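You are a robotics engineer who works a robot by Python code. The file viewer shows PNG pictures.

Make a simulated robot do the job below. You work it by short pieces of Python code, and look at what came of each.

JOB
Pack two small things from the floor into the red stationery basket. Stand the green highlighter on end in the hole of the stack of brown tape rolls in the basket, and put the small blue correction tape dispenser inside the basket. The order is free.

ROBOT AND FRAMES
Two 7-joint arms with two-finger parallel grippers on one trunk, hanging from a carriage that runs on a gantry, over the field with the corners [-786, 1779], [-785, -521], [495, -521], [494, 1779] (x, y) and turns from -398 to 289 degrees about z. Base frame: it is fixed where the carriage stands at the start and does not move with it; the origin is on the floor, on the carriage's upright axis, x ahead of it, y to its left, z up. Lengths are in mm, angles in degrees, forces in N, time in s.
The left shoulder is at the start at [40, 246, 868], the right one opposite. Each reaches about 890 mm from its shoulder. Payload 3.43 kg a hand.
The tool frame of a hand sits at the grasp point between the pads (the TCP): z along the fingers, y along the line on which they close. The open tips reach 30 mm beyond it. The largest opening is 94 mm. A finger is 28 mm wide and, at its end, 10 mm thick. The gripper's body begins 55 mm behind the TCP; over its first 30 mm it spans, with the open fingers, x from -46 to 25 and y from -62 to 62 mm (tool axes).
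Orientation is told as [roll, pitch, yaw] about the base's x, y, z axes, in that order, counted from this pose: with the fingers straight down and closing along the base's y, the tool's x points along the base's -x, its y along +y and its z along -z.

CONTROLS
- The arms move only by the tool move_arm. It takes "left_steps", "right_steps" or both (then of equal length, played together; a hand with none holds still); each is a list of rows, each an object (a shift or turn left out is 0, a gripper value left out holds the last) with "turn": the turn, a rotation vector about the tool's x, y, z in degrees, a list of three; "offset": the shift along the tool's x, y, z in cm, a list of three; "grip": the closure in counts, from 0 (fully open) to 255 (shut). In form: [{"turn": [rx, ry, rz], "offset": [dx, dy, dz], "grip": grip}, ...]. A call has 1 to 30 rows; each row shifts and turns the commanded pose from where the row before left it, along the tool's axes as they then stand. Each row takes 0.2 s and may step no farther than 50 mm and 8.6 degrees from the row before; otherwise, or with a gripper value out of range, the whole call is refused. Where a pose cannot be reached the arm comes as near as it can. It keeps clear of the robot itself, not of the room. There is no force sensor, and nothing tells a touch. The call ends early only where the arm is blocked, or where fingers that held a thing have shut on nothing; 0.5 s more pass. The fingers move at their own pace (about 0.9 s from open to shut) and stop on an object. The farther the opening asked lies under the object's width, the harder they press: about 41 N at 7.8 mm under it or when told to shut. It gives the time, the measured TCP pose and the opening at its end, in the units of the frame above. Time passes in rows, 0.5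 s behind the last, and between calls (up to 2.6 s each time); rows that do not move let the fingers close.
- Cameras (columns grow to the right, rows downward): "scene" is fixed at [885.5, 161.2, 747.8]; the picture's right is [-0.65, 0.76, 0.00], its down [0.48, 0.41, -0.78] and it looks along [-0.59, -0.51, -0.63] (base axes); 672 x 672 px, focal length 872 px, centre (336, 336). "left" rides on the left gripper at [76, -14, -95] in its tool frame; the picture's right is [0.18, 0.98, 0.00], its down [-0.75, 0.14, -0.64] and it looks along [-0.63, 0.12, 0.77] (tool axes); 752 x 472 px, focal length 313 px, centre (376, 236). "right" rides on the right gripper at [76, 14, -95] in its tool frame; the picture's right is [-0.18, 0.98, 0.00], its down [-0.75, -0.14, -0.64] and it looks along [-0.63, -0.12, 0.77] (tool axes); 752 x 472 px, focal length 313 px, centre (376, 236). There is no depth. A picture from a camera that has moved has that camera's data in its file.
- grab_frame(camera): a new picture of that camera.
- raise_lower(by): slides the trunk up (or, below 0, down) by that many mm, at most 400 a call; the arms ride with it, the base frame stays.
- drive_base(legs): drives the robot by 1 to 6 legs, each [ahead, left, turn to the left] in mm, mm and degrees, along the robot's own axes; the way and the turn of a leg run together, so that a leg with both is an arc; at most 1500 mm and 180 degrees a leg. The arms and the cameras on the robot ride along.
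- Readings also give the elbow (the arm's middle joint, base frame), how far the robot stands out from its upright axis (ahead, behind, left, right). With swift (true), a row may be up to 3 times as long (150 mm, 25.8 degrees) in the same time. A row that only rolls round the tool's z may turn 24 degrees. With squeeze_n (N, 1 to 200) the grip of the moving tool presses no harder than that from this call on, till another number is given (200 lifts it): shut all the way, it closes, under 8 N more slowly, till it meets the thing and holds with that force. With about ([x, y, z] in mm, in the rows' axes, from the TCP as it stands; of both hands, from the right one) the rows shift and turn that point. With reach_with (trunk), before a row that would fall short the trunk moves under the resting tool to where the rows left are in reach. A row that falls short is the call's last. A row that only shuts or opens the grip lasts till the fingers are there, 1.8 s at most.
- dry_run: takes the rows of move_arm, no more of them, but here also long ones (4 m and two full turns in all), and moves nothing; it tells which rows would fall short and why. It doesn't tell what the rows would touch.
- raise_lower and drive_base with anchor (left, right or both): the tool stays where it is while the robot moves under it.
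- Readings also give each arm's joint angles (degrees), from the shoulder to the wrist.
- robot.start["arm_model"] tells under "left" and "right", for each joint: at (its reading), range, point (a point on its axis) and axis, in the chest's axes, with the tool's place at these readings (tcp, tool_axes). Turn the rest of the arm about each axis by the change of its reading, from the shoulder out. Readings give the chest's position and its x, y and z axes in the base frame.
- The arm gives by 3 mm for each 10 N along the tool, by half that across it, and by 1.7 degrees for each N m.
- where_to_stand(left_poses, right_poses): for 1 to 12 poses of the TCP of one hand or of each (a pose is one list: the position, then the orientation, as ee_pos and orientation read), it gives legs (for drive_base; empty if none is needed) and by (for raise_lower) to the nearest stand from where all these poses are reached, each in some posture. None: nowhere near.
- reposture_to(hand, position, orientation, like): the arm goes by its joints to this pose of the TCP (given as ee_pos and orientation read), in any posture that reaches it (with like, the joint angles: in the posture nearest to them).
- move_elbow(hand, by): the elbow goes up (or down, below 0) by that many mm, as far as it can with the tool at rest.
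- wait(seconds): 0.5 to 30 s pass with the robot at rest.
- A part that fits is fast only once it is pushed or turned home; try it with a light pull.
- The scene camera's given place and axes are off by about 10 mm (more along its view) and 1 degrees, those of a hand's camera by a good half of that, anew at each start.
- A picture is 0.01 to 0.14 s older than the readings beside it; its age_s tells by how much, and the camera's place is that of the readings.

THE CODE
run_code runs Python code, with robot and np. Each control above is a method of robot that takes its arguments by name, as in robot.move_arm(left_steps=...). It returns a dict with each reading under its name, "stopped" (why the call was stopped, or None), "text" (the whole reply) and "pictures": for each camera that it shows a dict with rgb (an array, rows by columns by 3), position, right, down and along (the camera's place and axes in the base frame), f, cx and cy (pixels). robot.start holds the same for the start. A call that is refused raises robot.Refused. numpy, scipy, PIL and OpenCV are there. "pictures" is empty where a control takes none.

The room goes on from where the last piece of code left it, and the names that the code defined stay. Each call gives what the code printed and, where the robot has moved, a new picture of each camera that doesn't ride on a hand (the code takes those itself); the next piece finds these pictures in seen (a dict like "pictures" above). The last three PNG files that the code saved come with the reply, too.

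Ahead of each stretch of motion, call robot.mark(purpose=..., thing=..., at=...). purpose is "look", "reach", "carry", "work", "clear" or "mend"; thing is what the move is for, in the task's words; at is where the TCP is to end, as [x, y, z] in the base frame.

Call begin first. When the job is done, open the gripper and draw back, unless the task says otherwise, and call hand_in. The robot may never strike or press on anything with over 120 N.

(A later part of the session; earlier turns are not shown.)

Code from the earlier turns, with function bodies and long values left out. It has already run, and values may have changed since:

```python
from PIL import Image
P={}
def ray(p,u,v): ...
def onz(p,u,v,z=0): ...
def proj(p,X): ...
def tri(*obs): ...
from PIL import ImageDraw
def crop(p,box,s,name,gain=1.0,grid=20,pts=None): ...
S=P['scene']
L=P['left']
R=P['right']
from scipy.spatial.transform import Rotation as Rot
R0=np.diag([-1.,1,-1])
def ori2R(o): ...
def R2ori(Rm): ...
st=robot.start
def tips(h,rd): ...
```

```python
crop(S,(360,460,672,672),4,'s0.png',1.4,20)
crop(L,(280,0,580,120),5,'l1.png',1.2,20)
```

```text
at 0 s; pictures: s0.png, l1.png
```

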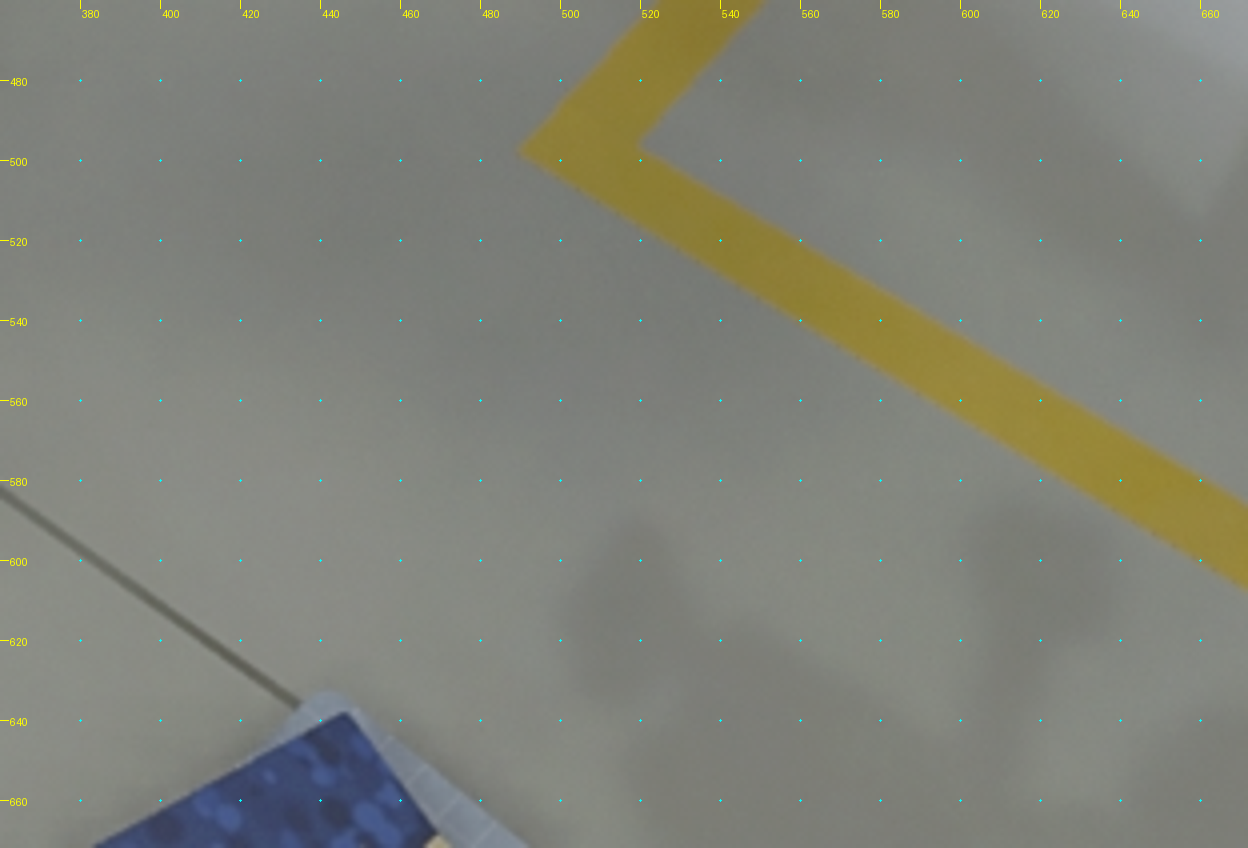

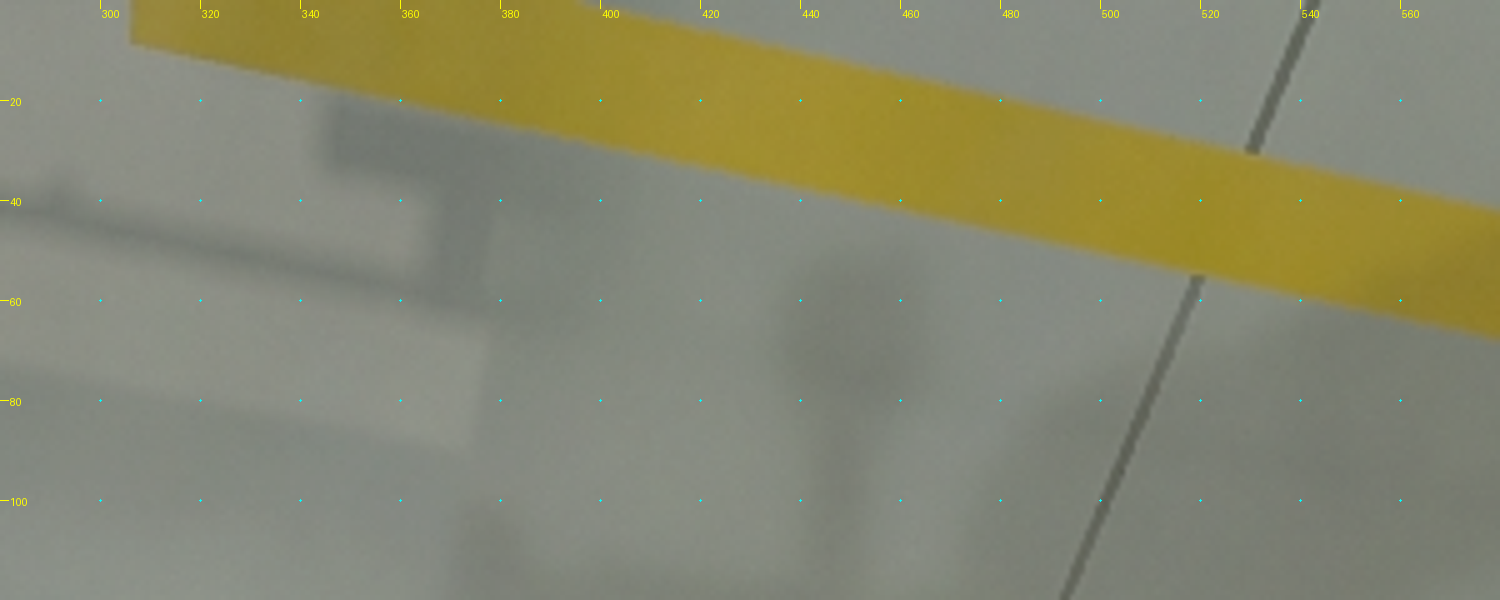

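```python
from scipy.optimize import least_squares
V={'S':('scene',P['scene']),'L':('left',P['left']),'R':('right',P['right'])}
OBS={
'hl_end':[('S',278,497.5),('L',171,128.5),('R',446,150)],
'hl_band':[('S',264.5,551.5),('L',209.5,175),('R',472,182.5)],
'd_small':[('S',234.3,532.3),('L',179,171),('R',446.5,186)],
'd_big':[('S',214.5,537),('L',170,182.5)],
'd_mid':[('S',224,522.3),('L',164.5,168)],
'yel':[('S',489,497.5),('L',306,8.5)],
'cross':[('L',465.7,185),('R',742,109)],
'nb':[('S',446.5,637.8),('L',348.5,179.8),('R',615,142.8)],
'ink1':[('L',374,210),('R',650.5,163)],
'ink2':[('L',421.8,218),('R',702.5,156.5)],
'ink3':[('L',356.3,265),('R',617.5,226.5)],
'ink4':[('L',374.3,238.6),('R',644,193.5)],
'ycorner':[('L',446,211.5),('R',718,144)],
'lab1':[('S',224.5,414.3),('L',40.5,86.5),('R',363.3,147.5)],
'lab2':[('S',248.5,425.5),('R',385.5,139.8)],
'lab3':[('S',220,454.5),('R',397,171.8)],
'lab4':[('L',66.5,131.5),('R',375,178.3)],
'drop1':[('S',28.5,454),('L',37.5,269),('R',365.5,294.5)],
'drop5':[('S',4.8,483.2),('L',62.5,287.7),('R',380,306.7)],
'box1':[('S',145.8,378),('R',322.5,205)],
'box2':[('S',157.5,383.5),('R',334,201.5)],
}
ZFIX={'yel':0,'cross':0}
# known points: (view, hand readings, tool point with sign x, sign y, extra y), pixel
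KN=[]
def kn(view,h,rd,sx,sy,uv,ey=0,sig=1.0): KN.append((view,ori2R(rd[h+'_orientation']),np.array(rd[h+'_ee_pos']),sx,sy*(rd[h+'_gripper_width']/2+ey),np.array(uv),sig))
kn('S','right',st,-1,-1,(265.5,145));kn('S','right',st,1,-1,(283.5,136.5));kn('S','right',st,-1,1,(338.3,177))
kn('S','left',st,-1,-1,(527.5,335.5));kn('S','left',st,1,-1,(544,320));kn('S','left',st,-1,1,(635.5,387))
kn('L','left',st,1,-1,(271.5,151.5));kn('L','left',st,-1,-1,(273,202));kn('L','left',st,1,1,(478.5,185.3));kn('L','left',st,-1,1,(459,229.5))
kn('R','right',st,1,-1,(259.5,180.5));kn('R','right',st,-1,-1,(281.5,227));kn('R','right',st,1,1,(481.5,143.2));kn('R','right',st,-1,1,(480,200))
def corr(p,c):
    B=np.array([p['right'],p['down'],p['along']]).T
    U,_,Vt=np.linalg.svd(B);B=U@Vt
    B2=B@Rot.from_rotvec(c[3:6],degrees=True).as_matrix()
    q=dict(p);q['position']=np.array(p['position'])+B@c[:3];q['right'],q['down'],q['along']=B2.T
    return q
CI={'scene':0,'left':1,'right':2}
def BA(verbose=True):
    global CAL,PTS
    names=list(OBS)
    X0=[tri(*[(V[v][1],a,b) for v,a,b in OBS[n]])[0] for n in names]
    x0=np.concatenate([np.zeros(18),[13.5,30],np.ravel(X0)])
    def res(x,rep=False):
        C=x[:18].reshape(3,6);r=[]
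        cams={v:corr(p,C[CI[c]]) for v,(c,p) in V.items()}
        r+=list(C[0]/[8,8,15,.8,.8,.8])+list(C[1]/[4,4,6,.5,.5,.5])+list(C[2]/[4,4,6,.5,.5,.5])+[(x[18]-13.5)/1,(x[19]-30)/.7]
        for i,n in enumerate(names):
            X=x[20+3*i:23+3*i];e=[]
            for v,a,b in OBS[n]:
                d=proj(cams[v],X)-[a,b];r+=list(d/0.7);e.append((v,d.round(1).tolist()))
            if n in ZFIX:r.append((X[2]-ZFIX[n])/0.3)
            if rep:print(n,X.round(1),e)
        for v,Rm,p,sx,y,uv,sig in KN:
            d=proj(cams[v],p+Rm@[sx*x[18],y,x[19]])-uv;r+=list(d/sig)
            if rep:print(v,d.round(1),end=';')
        return np.array(r)
    s=least_squares(res,x0,loss='soft_l1',f_scale=2)
    CAL=s.x[:18].reshape(3,6);PTS={n:s.x[20+3*i:23+3*i] for i,n in enumerate(names)}
    if verbose: res(s.x,True);print();print(CAL.round(2),s.x[18:20])
BA()
def cam(v): return corr(V[v][1],CAL[CI[V[v][0]]])
```

```text
hl_end [ 436.3 -283.8   10.5] [('S', [0.5, 0.7]), ('L', [-1.0, -0.0]), ('R', [0.2, 0.1])]
hl_band [ 497.3 -245.3   12.1] [('S', [0.2, 0.5]), ('L', [-1.3, 0.5]), ('R', [0.3, -0.6])]
d_small [ 499.  -286.6   10.4] [('S', [0.6, 0.4]), ('L', [-0.4, 0.2]), ('R', [-0.5, 0.2])]
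d_big [ 517.5 -298.3   13. ] [('S', [-0.7, -0.9]), ('L', [2.0, -0.3])]
d_mid [ 497.1 -304.8   10.6] [('S', [-0.0, -0.0]), ('L', [0.0, -0.0])]
yel [ 279.8 -116.8    0. ] [('S', [-0.5, -0.2]), ('L', [0.5, -0.1])]
cross [452.8 124.2   0. ] [('L', [0.1, 0.2]), ('R', [-0.2, -0.2])]
nb [462.6 -48.   21.4] [('S', [-0.3, -0.0]), ('L', [0.3, -0.2]), ('R', [0.2, 0.0])]
ink1 [489.8  -7.2  45.5] [('L', [0.0, -0.2]), ('R', [0.0, 0.2])]
ink2 [494.7  63.9  40.8] [('L', [0.0, -0.0]), ('R', [0.0, 0.0])]
ink3 [605.  -16.6  43.1] [('L', [0.0, -0.0]), ('R', [0.0, 0.0])]
ink4 [543.    2.5  44.3] [('L', [-0.0, 0.0]), ('R', [-0.0, -0.0])]
ycorner [496.7 106.1  11.1] [('L', [-0.0, 0.0]), ('R', [-0.0, -0.0])]
lab1 [ 400.4 -401.7   33.9] [('S', [0.0, 0.2]), ('L', [-0.2, -0.1]), ('R', [0.2, 0.1])]
lab2 [ 394.7 -368.9   33.3] [('S', [-0.2, -0.1]), ('R', [0.2, -0.2])]
lab3 [ 446.7 -360.6   33.5] [('S', [0.1, 0.0]), ('R', [-0.1, 0.1])]
lab4 [ 450.6 -394.5   35.3] [('L', [0.0, -0.0]), ('R', [0.0, 0.0])]
drop1 [ 616.3 -440.1  117.2] [('S', [-0.2, -0.2]), ('L', [0.1, -0.1]), ('R', [0.2, -0.1])]
drop5 [ 652.3 -424.2  117.6] [('S', [0.3, 0.1]), ('L', [0.2, 0.4]), ('R', [-1.0, 0.2])]
box1 [ 451.4 -469.4   85.7] [('S', [-0.1, -0.1]), ('R', [0.1, -0.2])]
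box2 [ 448.8 -452.2   85.7] [('S', [0.1, 0.0]), ('R', [-0.1, 0.1])]
S [0.2 0.3];S [ 0.3 -0.3];S [-1.1 -1.4];S [1.4 0.4];S [1.1 1. ];S [-1.5 -1.2];L [ 0.2 -0.4];L [ 0.4 -0.2];L [-0.2  0.4];L [-0.4  0.2];R [-0.2 -0. ];R [0.5 0.8];R [0.  0.2];R [-0.2 -0.9];
[[10.8  -2.99 17.36 -0.23  0.46  0.04]
 [ 2.31  0.57 -3.36  0.3  -0.61 -0.  ]
 [ 0.96  0.5   7.54  0.12 -0.37 -0.4 ]] [13.29116462 30.06256864]
at 0 s; pictures: none, as the robot has not moved
```

```python
S,L,R=cam('S'),cam('L'),cam('R')
def plane(p,a,b):
    o,d1=ray(p,*a);_,d2=ray(p,*b);n=np.cross(d1,d2);n/=np.linalg.norm(n);return n,n@o
def yat(pl,x,z): n,c=pl;return (c-n[0]*x-n[2]*z)/n[1]
pls={'R outer':plane(R,(428,146),(463,277)),'S lip low':plane(S,(278,425),(125,584)),'L lip low':plane(L,(85,93),(161,238)),
'S top':plane(S,(260,426),(120,568)),'L top':plane(L,(75,108),(155,248)),'S base':plane(S,(250,481),(180,557)),'L base':plane(L,(125,98),(180,212))}
for k,pl in pls.items():
    print(k,[[round(yat(pl,x,z),1) for x in(420,500,620)] for z in ((0,4,8) if 'base' in k else (80,90,100,110))])
def circ(obs,x0):
    def res(x):
        r=[]
        for p,u,v in obs:
            X=onz(p,u,v,x[2]);r.append(np.linalg.norm(X[:2]-x[:2])-x[3])
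        return r
    s=least_squares(res,x0);return s.x.round(1),np.round(s.fun,1)
print('tape inner',circ([(S,37.3,520),(S,124,505),(S,88,480.5),(S,72,547),(S,55,491),(S,110,533),(S,45,539),(S,115,488),(R,405.5,295),(R,452,292),(R,432,279),(R,426,309),(L,88,277),(L,106,268),(L,100,291)],[630,-340,120,38]))
print('tape outer',circ([(S,29,521),(S,132,505),(S,90,474.5),(S,72,553.5),(R,401.5,295),(R,456,293),(L,83,275)],[630,-340,120,45]))
print('lid',circ([(S,91,437),(S,201,422),(S,153,390.3),(S,140,468),(R,368,259),(R,443.3,256),(R,405,231.2),(R,405,285),(L,0.5,213),(L,110,255),(L,28,199),(L,88,269.5)],[530,-370,130,50]))
import cv2
def ortho(p,z,xr,yr,s,name,gain=1.5):
    xs=np.arange(xr[0],xr[1],1/s);ys=np.arange(yr[1],yr[0],-1/s)
    X,Y=np.meshgrid(xs,ys);D=np.stack([X,Y,np.full_like(X,z)],-1)-p['position']
    Z=D@p['along'];u=p['cx']+p['f']*(D@p['right'])/Z-.5;v=p['cy']+p['f']*(D@p['down'])/Z-.5
    a=cv2.remap(p['rgb'],u.astype('f'),v.astype('f'),cv2.INTER_CUBIC)
    a=((a/255.)**(1/gain)*255).astype('uint8');im=Image.fromarray(a);d=ImageDraw.Draw(im)
    g=10 if s>=6 else 20
    for x in range(xr[0],xr[1],g):
        d.text(((x-xr[0])*s+2,2),str(x),fill='yellow')
        for y in range(yr[0],yr[1],g):
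            px,py=(x-xr[0])*s,(yr[1]-y)*s;d.ellipse([px-1,py-1,px+1,py+1],fill='cyan')
            if x==xr[0]:d.text((2,py-10),str(y),fill='yellow')
    if name: im.save(name)
    return im
ortho(S,11,(410,570),(-340,-190),8,'o1.png');ortho(L,11,(410,570),(-340,-190),8,'o2.png');ortho(R,100,(320,720),(-600,-240),3,'o3.png')
```

```text
R outer [[np.float64(-311.2), np.float64(-298.0), np.float64(-278.3)], [np.float64(-311.2), np.float64(-298.1), np.float64(-278.3)], [np.float64(-311.3), np.float64(-298.1), np.float64(-278.4)], [np.float64(-311.3), np.float64(-298.1), np.float64(-278.4)]]
S lip low [[np.float64(-308.4), np.float64(-297.0), np.float64(-279.9)], [np.float64(-302.3), np.float64(-290.9), np.float64(-273.8)], [np.float64(-296.2), np.float64(-284.8), np.float64(-267.7)], [np.float64(-290.0), np.float64(-278.6), np.float64(-261.5)]]
L lip low [[np.float64(-311.2), np.float64(-300.0), np.float64(-283.3)], [np.float64(-302.3), np.float64(-291.2), np.float64(-274.4)], [np.float64(-293.4), np.float64(-282.3), np.float64(-265.5)], [np.float64(-284.5), np.float64(-273.4), np.float64(-256.7)]]
S top [[np.float64(-323.8), np.float64(-312.5), np.float64(-295.5)], [np.float64(-317.4), np.float64(-306.1), np.float64(-289.2)], [np.float64(-311.1), np.float64(-299.8), np.float64(-282.8)], [np.float64(-304.7), np.float64(-293.4), np.float64(-276.4)]]
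L top [[np.float64(-329.4), np.float64(-317.3), np.float64(-299.0)], [np.float64(-319.9), np.float64(-307.8), np.float64(-289.5)], [np.float64(-310.4), np.float64(-298.3), np.float64(-280.0)], [np.float64(-300.9), np.float64(-288.8), np.float64(-270.5)]]
S base [[np.float64(-333.0), np.float64(-321.1), np.float64(-303.3)], [np.float64(-330.7), np.float64(-318.8), np.float64(-301.0)], [np.float64(-328.4), np.float64(-316.5), np.float64(-298.7)]]
L base [[np.float64(-334.7), np.float64(-320.9), np.float64(-300.1)], [np.float64(-331.5), np.float64(-317.7), np.float64(-297.0)], [np.float64(-328.4), np.float64(-314.6), np.float64(-293.8)]]
tape inner (array([ 629. , -338.5,  121.4,   37.7]), array([ 0.6, -0.2,  0.5, -0.5,  1.6, -0.5,  0.6,  0.2, -0.8,  0.7, -0.2,
        0.5,  1.1, -0.6, -3.1]))
tape outer (array([ 629.6, -338.1,  123.2,   44.5]), array([ 0.3,  0.4,  0.2,  0.1, -0.3, -0.5, -0.2]))
lid (array([ 529.8, -364.4,  136.8,   52.4]), array([-0.1,  0. ,  0.2,  0.1,  0.4,  0.2,  0.2, -0. , -0.2,  0. , -0.5,
       -0.2]))
at 0 s; pictures: o1.png, o2.png, o3.png
```

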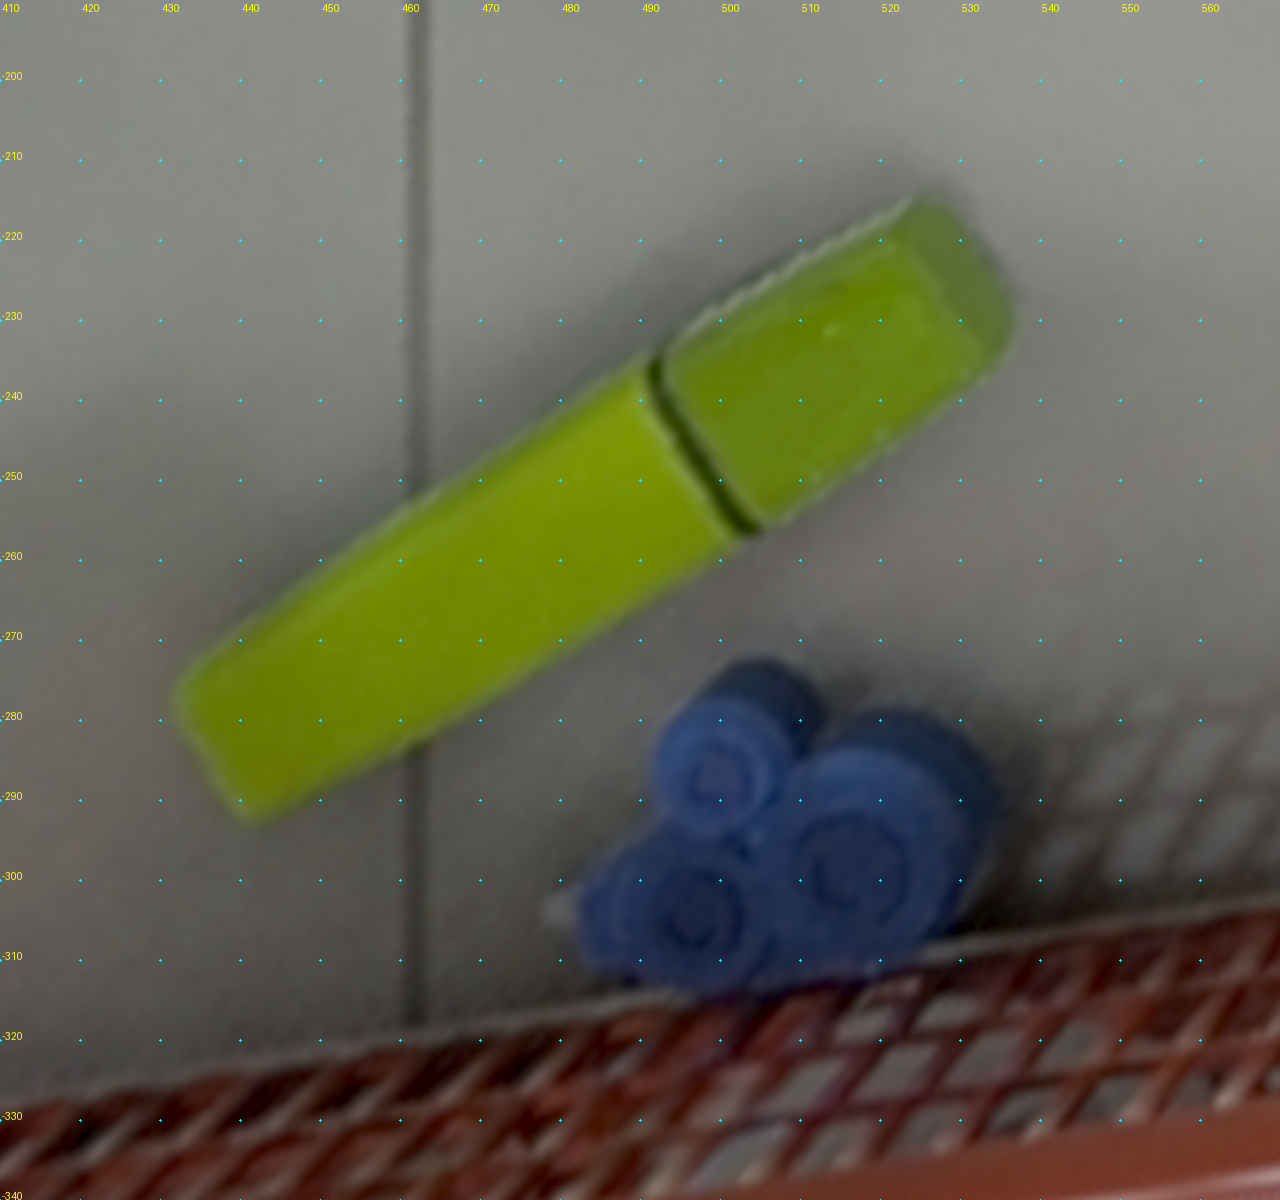

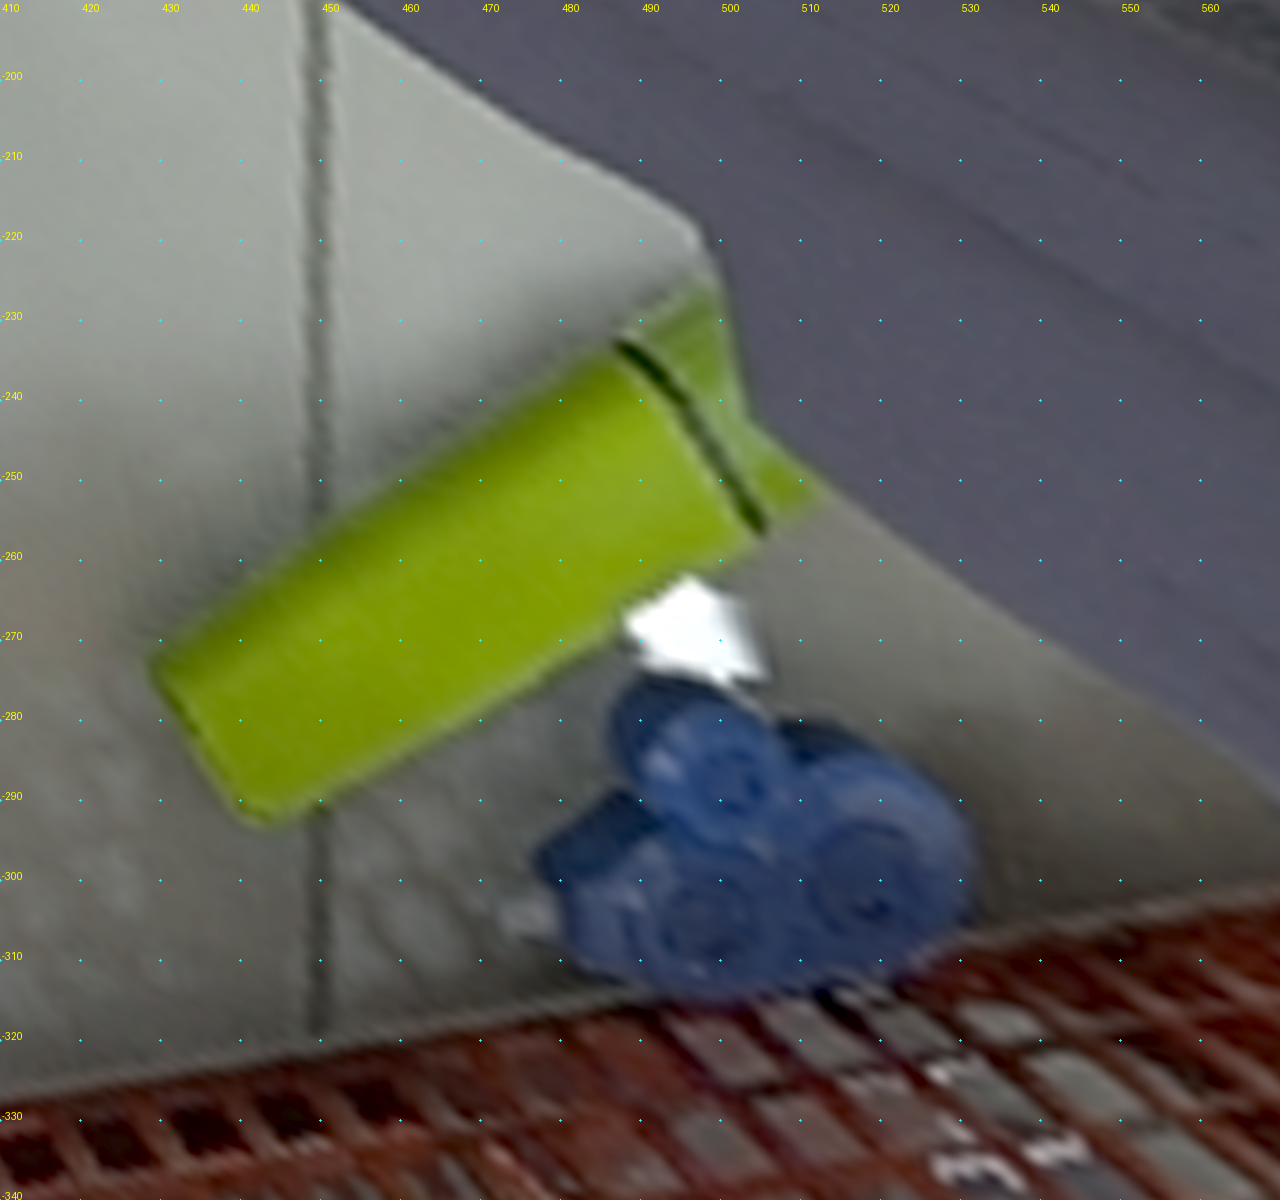

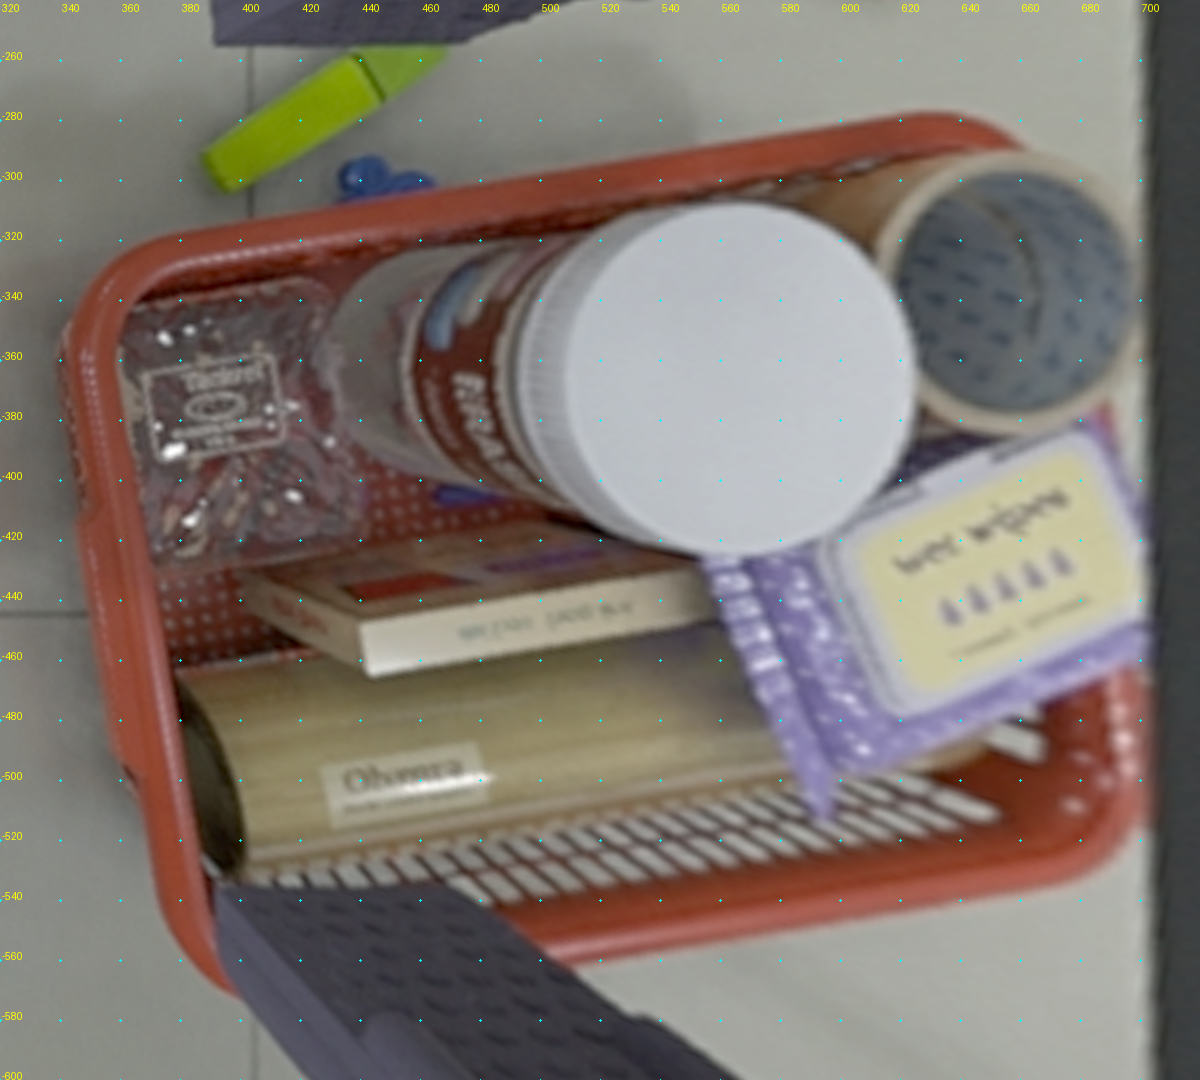

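```python
def toolcam(p,rd,h):
    Rm=ori2R(rd[h+'_orientation']);t=np.array(rd[h+'_ee_pos']);q=dict(p)
    q['position']=Rm.T@(p['position']-t)
    for k in('right','down','along'):q[k]=Rm.T@p[k]
    return q
SR,SL=toolcam(S,st,'right'),toolcam(S,st,'left')
def onax(p,u,v,ax,val):
    o,d=ray(p,u,v);return (o+d*(val-o[ax])/d[ax]).round(1)
print('bump low -y',onax(SR,263,78,0,-46),onax(SL,564,279,0,-46))
print('bump low +y',onax(SR,287,85.5,0,-46),onax(SL,599,294.5,0,-46))
print('rail low +y',tri((SR,331,94),(SL,654,305)))
print('finger step',onax(SR,254,115,0,-13.3),onax(SL,518.5,302,0,-13.3),onax(SR,368.5,143,0,13.3),onax(SR,350,153.5,0,-13.3))
print('cam corner',onax(SR,389,9,1,30),onax(SR,389,9,1,35),onax(SR,371,2,1,-8))
print('table leg',onz(S,165,190))
print('floor under scene cam in L',proj(L,[885,161,0]),proj(R,[885,161,0]),proj(R,[885,161,200]),proj(L,[885,161,300]))
print('cable',onz(L,50,368),'wall',onz(L,50,392),onz(L,700,428),onz(R,730,362))
crop(S,(240,0,410,190),7,'s0.png',1.8,10)
crop(S,(505,160,672,400),6,'s1.png',1.8,10)
```

```text
bump low -y [-46.  -13.1 -59.9] [-46.  -13.6 -61.5]
bump low +y [-46.   16.2 -61.2] [-46.   14.4 -61.1]
rail low +y (array([-22.4,  46.8, -54.3]), [array([-0.1,  0.1]), array([ 0.1, -0.1])])
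finger step [-13.3 -61.2   1.9] [-13.3 -61.6   1.8] [13.3 62.6  1.2] [-13.3  62.2   1.7]
cam corner [ 79.6  30.  -98.6] [  72.9   35.  -101.4] [100.8  -8.  -91.4]
table leg [  68.52928239 -893.02016428    0.        ]
floor under scene cam in L [415.55042174 344.36918453] [653.84580184 300.36583666] [730.29442305 391.39124544] [431.95131265 510.93007008]
cable [1178.24676802 -758.36675355    0.        ] wall [1335.55176321 -827.41948888    0.        ] [1202.73065637 1232.55776917    0.        ] [ 1.21132029e+03  4.66938832e+02 -5.68434189e-14]
at 0 s; pictures: s0.png, s1.png
```

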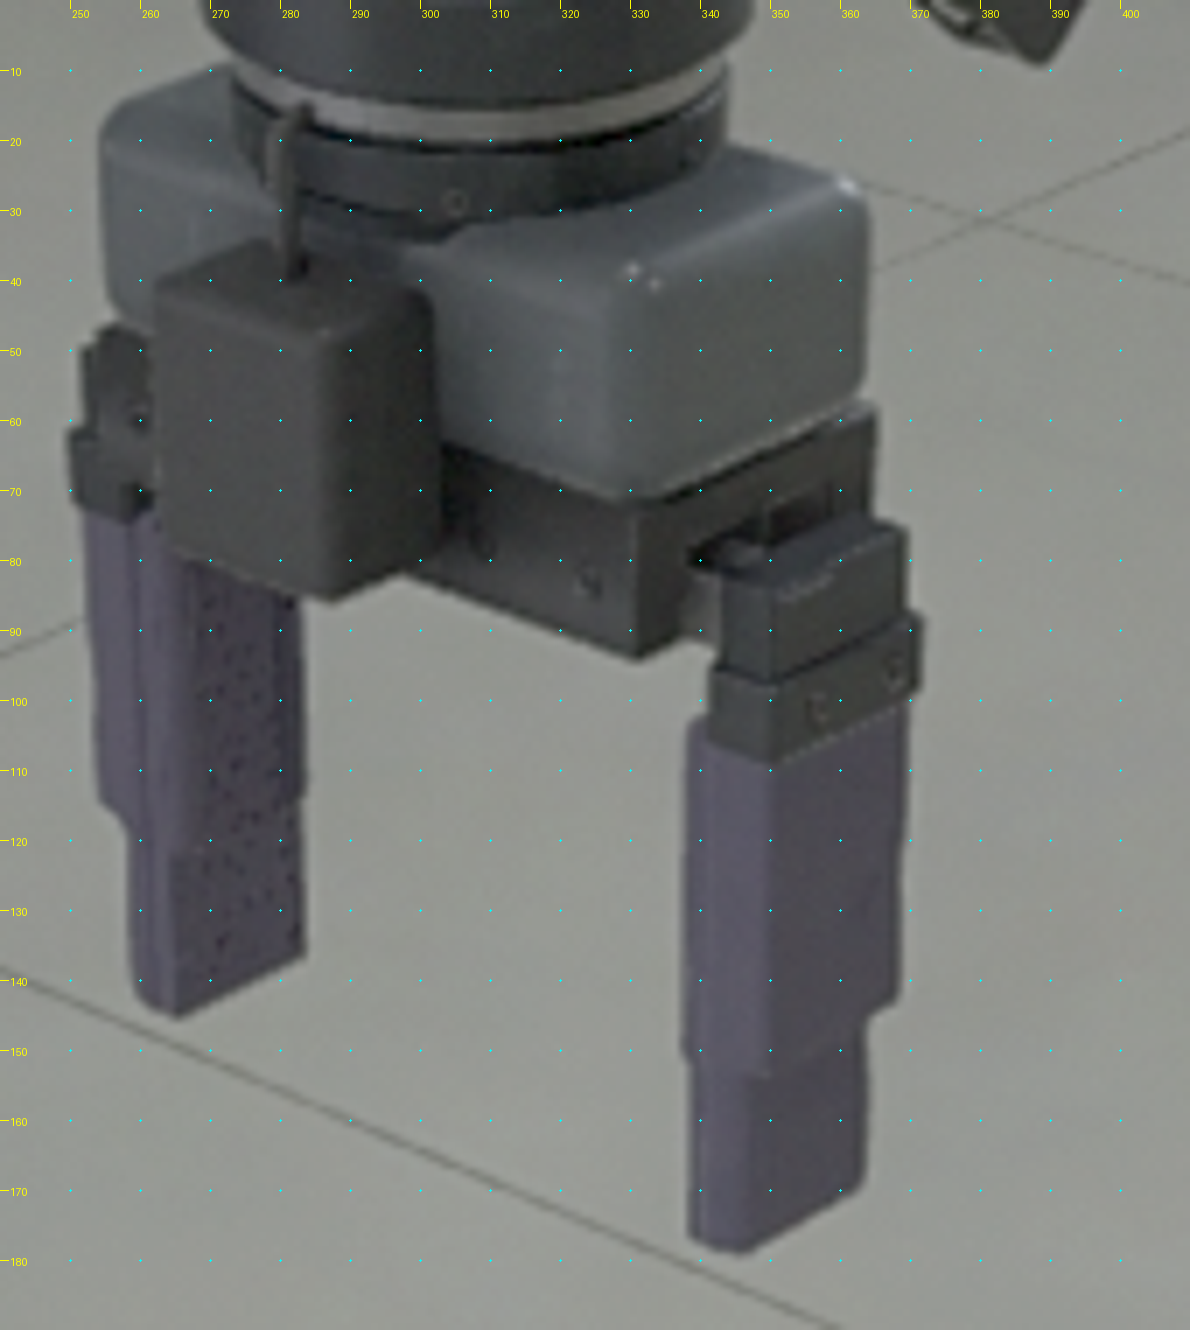

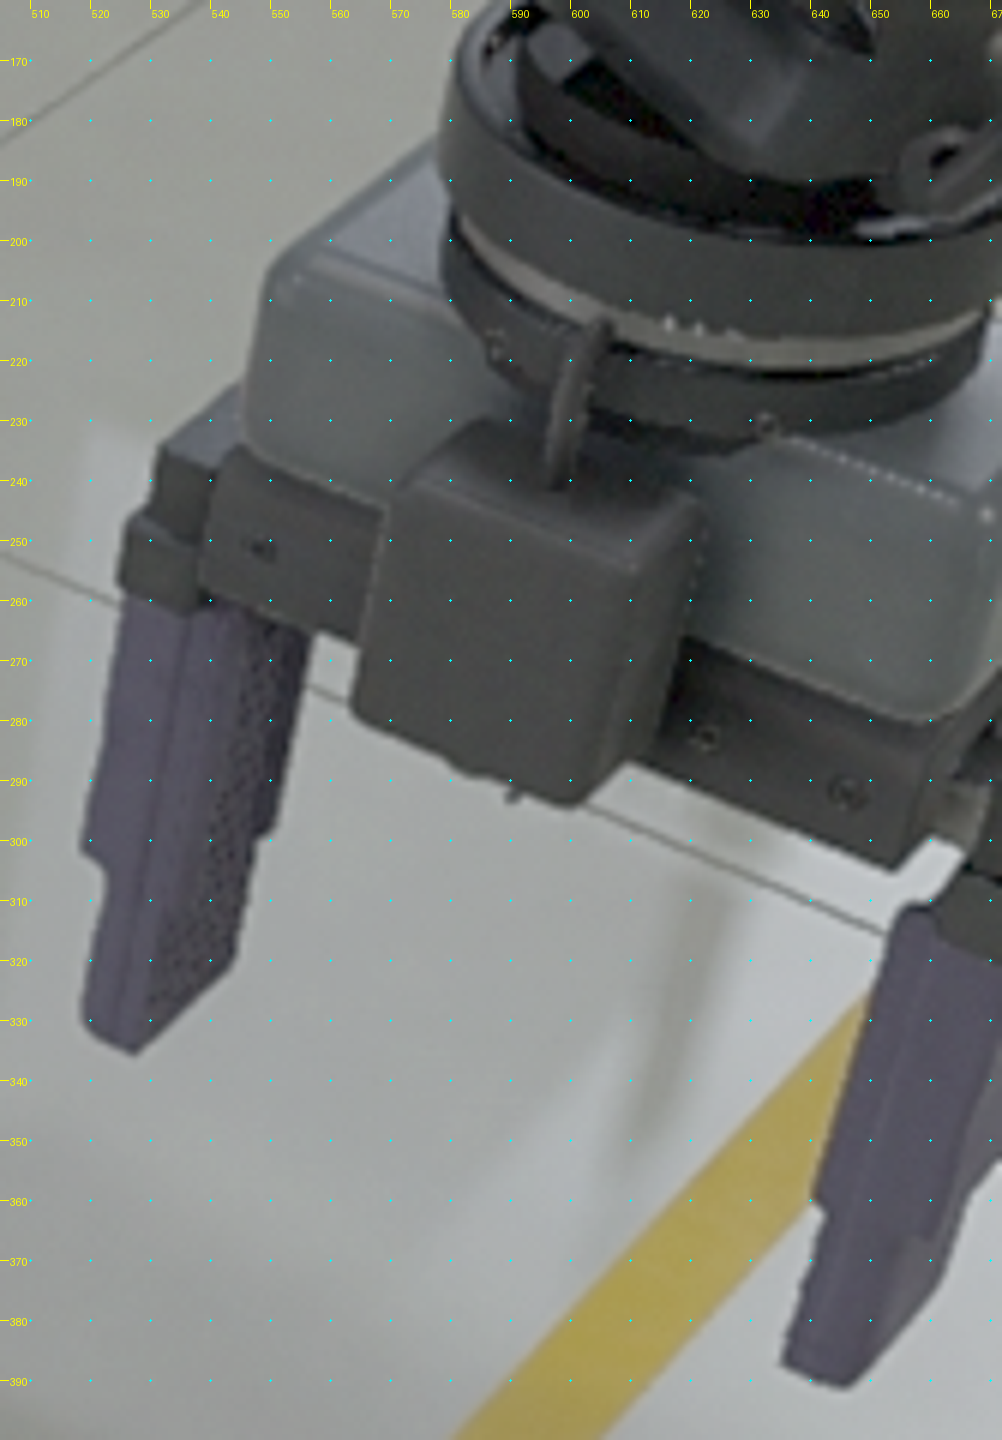

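```python
from scipy.spatial.transform import Slerp
def TR(yaw,pitch): return ori2R([0,pitch,yaw])   # pitch>0: fingers point back (camera up); pitch<0: camera under
AM=st['arm_model']['right']
AX=np.array(AM['axis']);AX/=np.linalg.norm(AX,axis=1)[:,None];PT=np.array(AM['point']);Q0=np.array(AM['at']);RG=np.array(AM['range'])
def fk(q):
    Rm=np.eye(3);t=np.zeros(3);js=[]
    for i in range(7):
        js.append(Rm@PT[i]+t)
        Ri=Rot.from_rotvec(AX[i]*(q[i]-Q0[i]),degrees=True).as_matrix()
        t=t+Rm@(PT[i]-Ri@PT[i]);Rm=Rm@Ri
    return Rm@AM['tcp']+t,Rm@np.array(AM['tool_axes']).T,js
a=np.array([np.cos(np.radians(32)),np.sin(np.radians(32)),0])
capend=np.array([528,-226.7,0])
def hlgrasp(th,s=14,z=1.5):
    Rm=TR(32,th);c=capend-a*s+[0,0,z];return c-Rm@[-13.5,0,30],Rm
for th in(40,45,50):
    p,Rm=hlgrasp(th);print(th,p.round(1),Rm[:,2].round(2),(p-190*Rm[:,2]).round())
    poses=[list(p)+list(R2ori(Rm)),[625,-325,128,0,-37,-75],[497,-287,34,0,-32,-81],[415,-375,72,0,-25,-81]]
    r=robot.where_to_stand(right_poses=[[float(x) for x in q] for q in poses]);print(r['text'])
```

```text
40 [ 523.7 -229.4   33.2] [-0.55 -0.34 -0.77] [ 627. -165.  179.]
legs: None
by: None
45 [ 526.  -227.9   32.3] [-0.6  -0.37 -0.71] [ 640. -157.  167.]
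legs: None
by: None
50 [ 528.3 -226.5   31.1] [-0.65 -0.41 -0.64] [ 652. -149.  153.]
legs: None
by: None
at 0 s; pictures: scene
```

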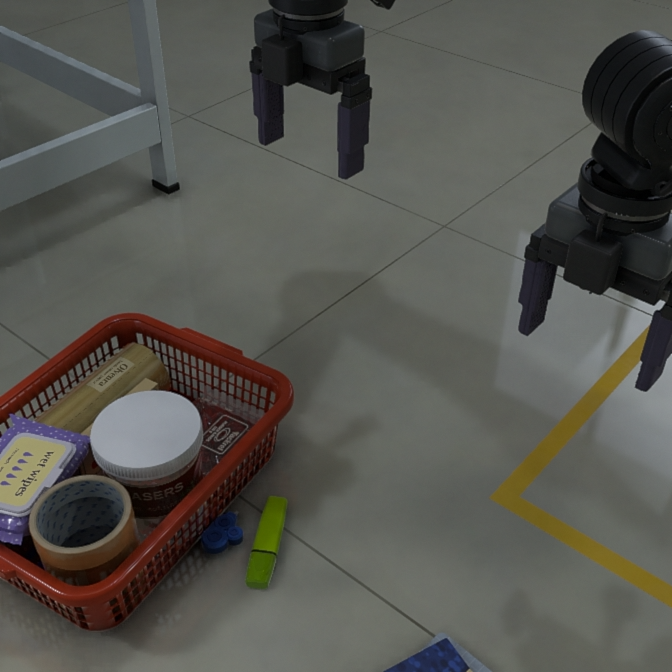

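```python
def Rz(d): return Rot.from_euler('z',d,degrees=True).as_matrix()
def torob(p,Rm,stand,cz=848):
    return Rz(-stand[2])@(np.array(p)-[stand[0],stand[1],cz]),Rz(-stand[2])@Rm
def ik(p,Rm,q0,w=0.002):
    def res(q):
        pp,RR,_=fk(q)
        return np.concatenate([pp-p,3*Rot.from_matrix(RR@Rm.T).as_rotvec(degrees=True),w*(q-q0)])
    s=least_squares(res,np.clip(q0,RG[:,0]+1.1,RG[:,1]-1.1),bounds=(RG[:,0]+1,RG[:,1]-1),max_nfev=60)
    return s.x,np.linalg.norm(s.fun[:6])
for e in(2,8,12,16,20,25,30,35):
    _,_,js=fk([0,0,0,e,0,0,0]);print(e,np.linalg.norm(js[5]-js[1]).round(1),end='; ')
print()
for th in(30,35,40,45):
    p,Rm=hlgrasp(th)
    print(th,robot.where_to_stand(right_poses=[[float(x) for x in list(p)+list(R2ori(Rm))]])['text'].replace('\n',' '))
for q in [[625,-325,128,0,-37,-75],[497,-287,34,0,-32,-81],[415,-375,72,0,-25,-81]]:
    print(q,robot.where_to_stand(right_poses=[q])['text'].replace('\n',' '))
def row(p0,Ra,p1,Rb,g=None):
    r={'offset':[float(x) for x in Ra.T@(np.array(p1)-p0)/10],'turn':[float(x) for x in Rot.from_matrix(Ra.T@Rb).as_rotvec(degrees=True)]}
    if g is not None:r['grip']=int(g)
    return r
p0=np.array(st['right_ee_pos']);Ra=ori2R(st['right_orientation'])
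stand=(400,0,40)
for th in(35,40,45):
    p,Rm=torob(*hlgrasp(th),stand);p=p+st['chest position']
    print(th,p.round(),robot.dry_run(right_steps=[row(p0,Ra,p,Rm)])['text'])
    print(ik(p-st['chest position'],Rm,Q0))
```

```text
2 701.1; 8 702.8; 12 702.8; 16 702.0; 20 700.3; 25 697.1; 30 692.5; 35 686.5; 
30 legs: None by: None
35 legs: None by: None
40 legs: None by: None
45 legs: None by: None
[625, -325, 128, 0, -37, -75] legs: [[491.3, -0.1, 0.0]] by: 0.0
[497, -287, 34, 0, -32, -81] legs: None by: None
[415, -375, 72, 0, -25, -81] legs: [[300.0, -75.0, 0.0]] by: 0.0
35 [ -55. -254.   55.] every row is in reach
(array([ -9.32049897,  20.6481536 , -46.87012134,  41.28825444,
       -43.67672792, -32.82323477,  76.9669845 ]), np.float64(0.00029584656451248504))
40 [ -52. -255.   54.] every row is in reach
(array([ -5.08803194,  15.99766669, -42.33663098,  29.83578115,
       -47.61797066, -34.08563236,  71.3585623 ]), np.float64(0.0019169332904491086))
45 [ -49. -255.   53.] every row is in reach
(array([ -1.50850004,   9.83877449, -25.66946941,  15.72387586,
       -42.93583543, -43.48105671,  52.3090297 ]), np.float64(0.007850503231799777))
at 0 s; pictures: scene
```

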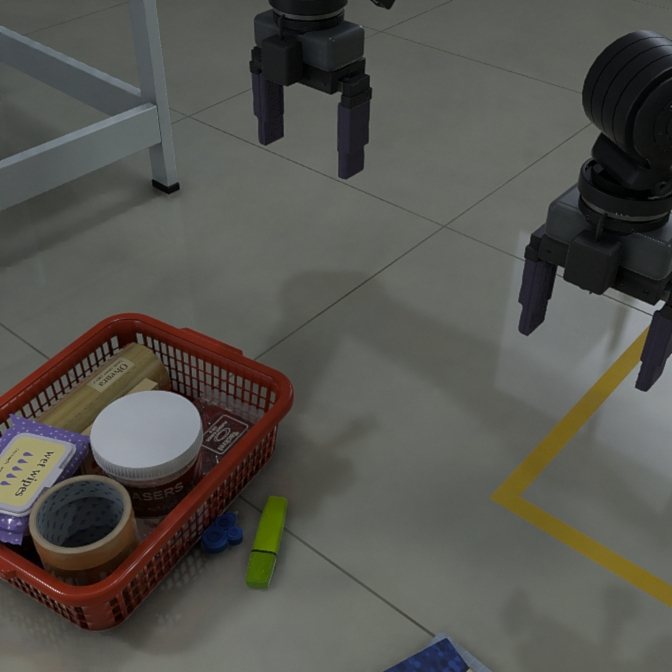

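```python
pg,Rg=hlgrasp(45)
seq=[(pg-Rg[:,2]*50+[0,0,30],Rg),(pg,Rg),(pg+[0,0,90],TR(32,35)),(np.array([590,-270,220]),TR(-20,0)),(np.array([628,-330,250]),TR(-70,-37)),(np.array([625,-325,135]),TR(-70,-37)),
(np.array([590,-250,200]),TR(-75,-35)),(np.array([490,-240,100]),TR(-81,-32)),(np.array([497,-287,34]),TR(-81,-32)),(np.array([480,-250,150]),TR(-81,-32)),(np.array([415,-375,170]),TR(-81,-20)),(np.array([415,-375,72]),TR(-81,-20))]
for stand in [(400,0,40),(440,30,25),(470,50,12),(485,60,0)]:
    print('=====',stand,(Rz(stand[2])@[40,-246,0])[:2]+stand[:2])
    rows=[];pp,RR=p0,Ra;q=Q0.copy()
    for p,Rm in seq:
        p,Rm=torob(p,Rm,stand);
        pa=pp-st['chest position']
        for f in np.linspace(0,1,6)[1:]:
            q,e=ik(pa+(p-pa)*f,RR@Rot.from_rotvec(f*Rot.from_matrix(RR.T@Rm).as_rotvec()).as_matrix(),q,0.02)
        p=p+st['chest position'];rows.append(row(pp,RR,p,Rm));pp,RR=p,Rm
        print(q.round(),round(e,1))
    print(robot.dry_run(right_steps=rows)['text'])
```

```text
===== (400, 0, 40) [ 588.76752971 -162.73542862]
[ -6.  24. -40.  49. -69. -40.  91.] 0.0
[  1.   9. -30.  11. -44. -39.  54.] 0.0
[-27.  27. -25.  74. -58. -52.  84.] 0.0
[-65.  40. -14. 110.  -3. -39. 104.] 0.0
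[-52.  27. -30. 104.  75. -64.  85.] 0.0
[-42.  16. -24.  78.  50. -53. 103.] 0.0
[-41.  14. -35.  92.  80. -62.  83.] 0.0
[-39.   1. -28.  66.  53. -47. 113.] 0.0
[-30.  -1. -22.  42.  38. -35. 126.] 0.0
[-46.   4. -31.  79.  62. -50. 106.] 0.0
[-65.  18. -27.  85.  33. -34. 136.] 0.0
[-48.  10. -27.  56.  26. -24. 141.] 0.0
every row is in reach
===== (440, 30, 25) [ 580.21640387 -176.04698514]
[ -0.  22. -48.  47. -70. -47.  87.] 0.0
[  4.   8. -41.  12. -43. -43.  52.] 0.0
[-20.  30. -36.  73. -60. -56.  81.] 0.0
[-59.  45. -16. 111.  -9. -42.  98.] 0.0
[-49.  26. -29. 105.  74. -57.  71.] 0.0
[-39.  18. -26.  78.  53. -48.  90.] 0.0
[-41.  13. -34.  92.  78. -53.  72.] 0.0
[-39.   3. -30.  66.  55. -41. 101.] 0.0
[-29.   2. -24.  42.  40. -30. 114.] 0.0
[-47.   6. -31.  80.  62. -43.  94.] 0.0
[-65.  24. -25.  87.  31. -32. 125.] 0.0
[-48.  16. -26.  58.  25. -22. 129.] 0.0
every row is in reach
===== (470, 50, 12) [ 560.27217997 -182.30784215]
[  5.  20. -57.  44. -71. -50.  83.] 0.0
[  6.   6. -48.  11. -40. -47.  46.] 0.0
[-14.  30. -42.  72. -62. -60.  76.] 0.0
[-50.  52. -22. 111. -15. -44.  97.] 0.0
[-41.  34. -38. 105.  74. -58.  68.] 0.0
[-33.  24. -35.  78.  53. -48.  86.] 0.0
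[-36.  20. -42.  92.  78. -54.  68.] 0.0
[-37.  10. -38.  67.  55. -41.  98.] 0.0
[-28.   7. -33.  44.  41. -31. 110.] 0.0
[-44.  15. -39.  81.  62. -45.  91.] 0.0
[-63.  32. -24.  89.  28. -33. 119.] 0.0
[-46.  22. -27.  61.  23. -22. 121.] 0.0
every row is in reach
===== (485, 60, 0) [ 525. -186.]
[ 13.  15. -68.  39. -72. -51.  80.] 0.0
[  9.   3. -50.   9. -33. -53.  33.] 0.0
[ -8.  28. -46.  70. -64. -66.  70.] 0.0
[-40.  52. -24. 110. -26. -47.  93.] 0.0
[-31.  39. -46. 104.  73. -60.  63.] 0.0
[-26.  27. -43.  78.  51. -49.  82.] 0.0
[-29.  24. -50.  92.  78. -55.  64.] 0.0
[-33.  16. -46.  68.  55. -43.  94.] 0.0
[-24.  12. -41.  46.  40. -32. 105.] 0.0
[-39.  21. -46.  82.  62. -46.  87.] 0.0
[-57.  42. -28.  92.  25. -36. 117.] 0.0
[-41.  30. -32.  65.  20. -25. 117.] 0.0
every row is in reach
at 0 s; pictures: scene
```

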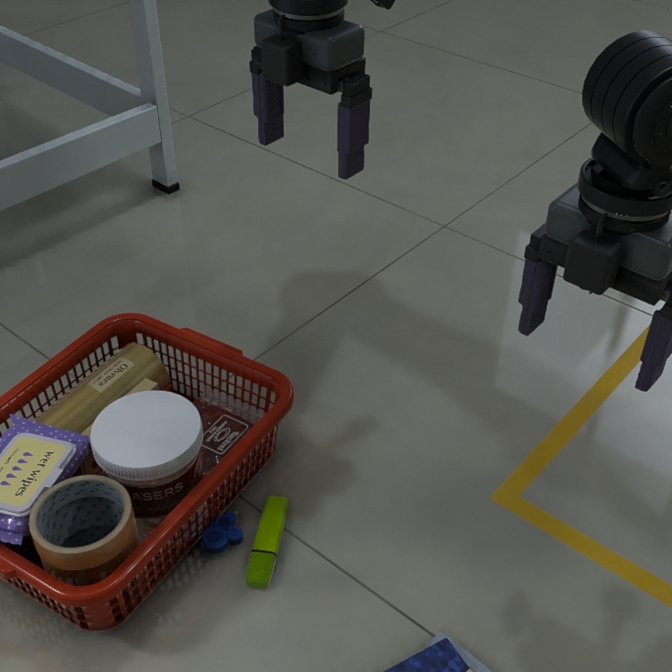

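```python
robot.mark(purpose='reach',thing='green highlighter',at=[float(x) for x in pg.round()])
r=robot.drive_base(legs=[[452,12,15]]);print(r['text'])
r=robot.raise_lower(by=-21);print(r['text'])
RD=r
def snap(name,c='right'):
    p=robot.grab_frame(camera=c)['pictures'][c];V[name]=(c,p);return cam(name)
R1=snap('R1');Image.fromarray(R1['rgb']).save('r.png')
```

```text
t: 2.9
left_ee_pos: [759.6, 119.7, 309.5]
left_orientation: [0.0, 0.1, 15.1]
left_gripper_width: 94.1
left_joint angles: [0.5, -0.5, -48.0, 89.5, 14.6, -90.3, 33.4]
left_elbow: [452.5, 300.1, 531.4]
right_ee_pos: [817.3, -204.7, 363.6]
right_orientation: [-0.2, 0.1, 15.2]
right_gripper_width: 94.0
right_joint angles: [-5.6, 53.9, -17.1, 110.9, -82.5, -41.7, 111.9]
right_elbow: [627.7, -413.2, 663.4]
trunk travel left (down, up): [-21.0, 760.0]
robot x, y, heading: [447.3, 70.0, 15.0]
stands out: [370.0, 94.0, 316.0, 599.0]
chest position: [444.4, 69.5, 869.1]
chest axes: [[0.9654, 0.2609, -0.0015], [-0.2609, 0.9654, -0.0004], [0.0014, 0.0008, 1.0]]
t: 3.9
left_ee_pos: [763.5, 122.3, 289.2]
left_orientation: [0.0, 0.0, 15.1]
left_gripper_width: 94.1
left_joint angles: [0.5, -0.5, -48.0, 89.4, 14.5, -90.2, 33.5]
left_elbow: [450.9, 298.5, 508.0]
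right_ee_pos: [821.8, -202.2, 342.5]
right_orientation: [-0.2, 0.0, 15.2]
right_gripper_width: 94.0
right_joint angles: [-5.7, 53.9, -16.9, 111.0, -82.6, -41.8, 111.8]
right_elbow: [629.5, -415.6, 640.3]
trunk travel left (down, up): [0.0, 781.0]
robot x, y, heading: [445.5, 72.9, 15.1]
stands out: [373.0, 94.0, 316.0, 598.0]
chest position: [447.7, 70.7, 848.0]
chest axes: [[0.9653, 0.2612, 0.0003], [-0.2612, 0.9653, -0.0001], [-0.0003, 0.0, 1.0]]
at 4 s; pictures: scene, r.png
```

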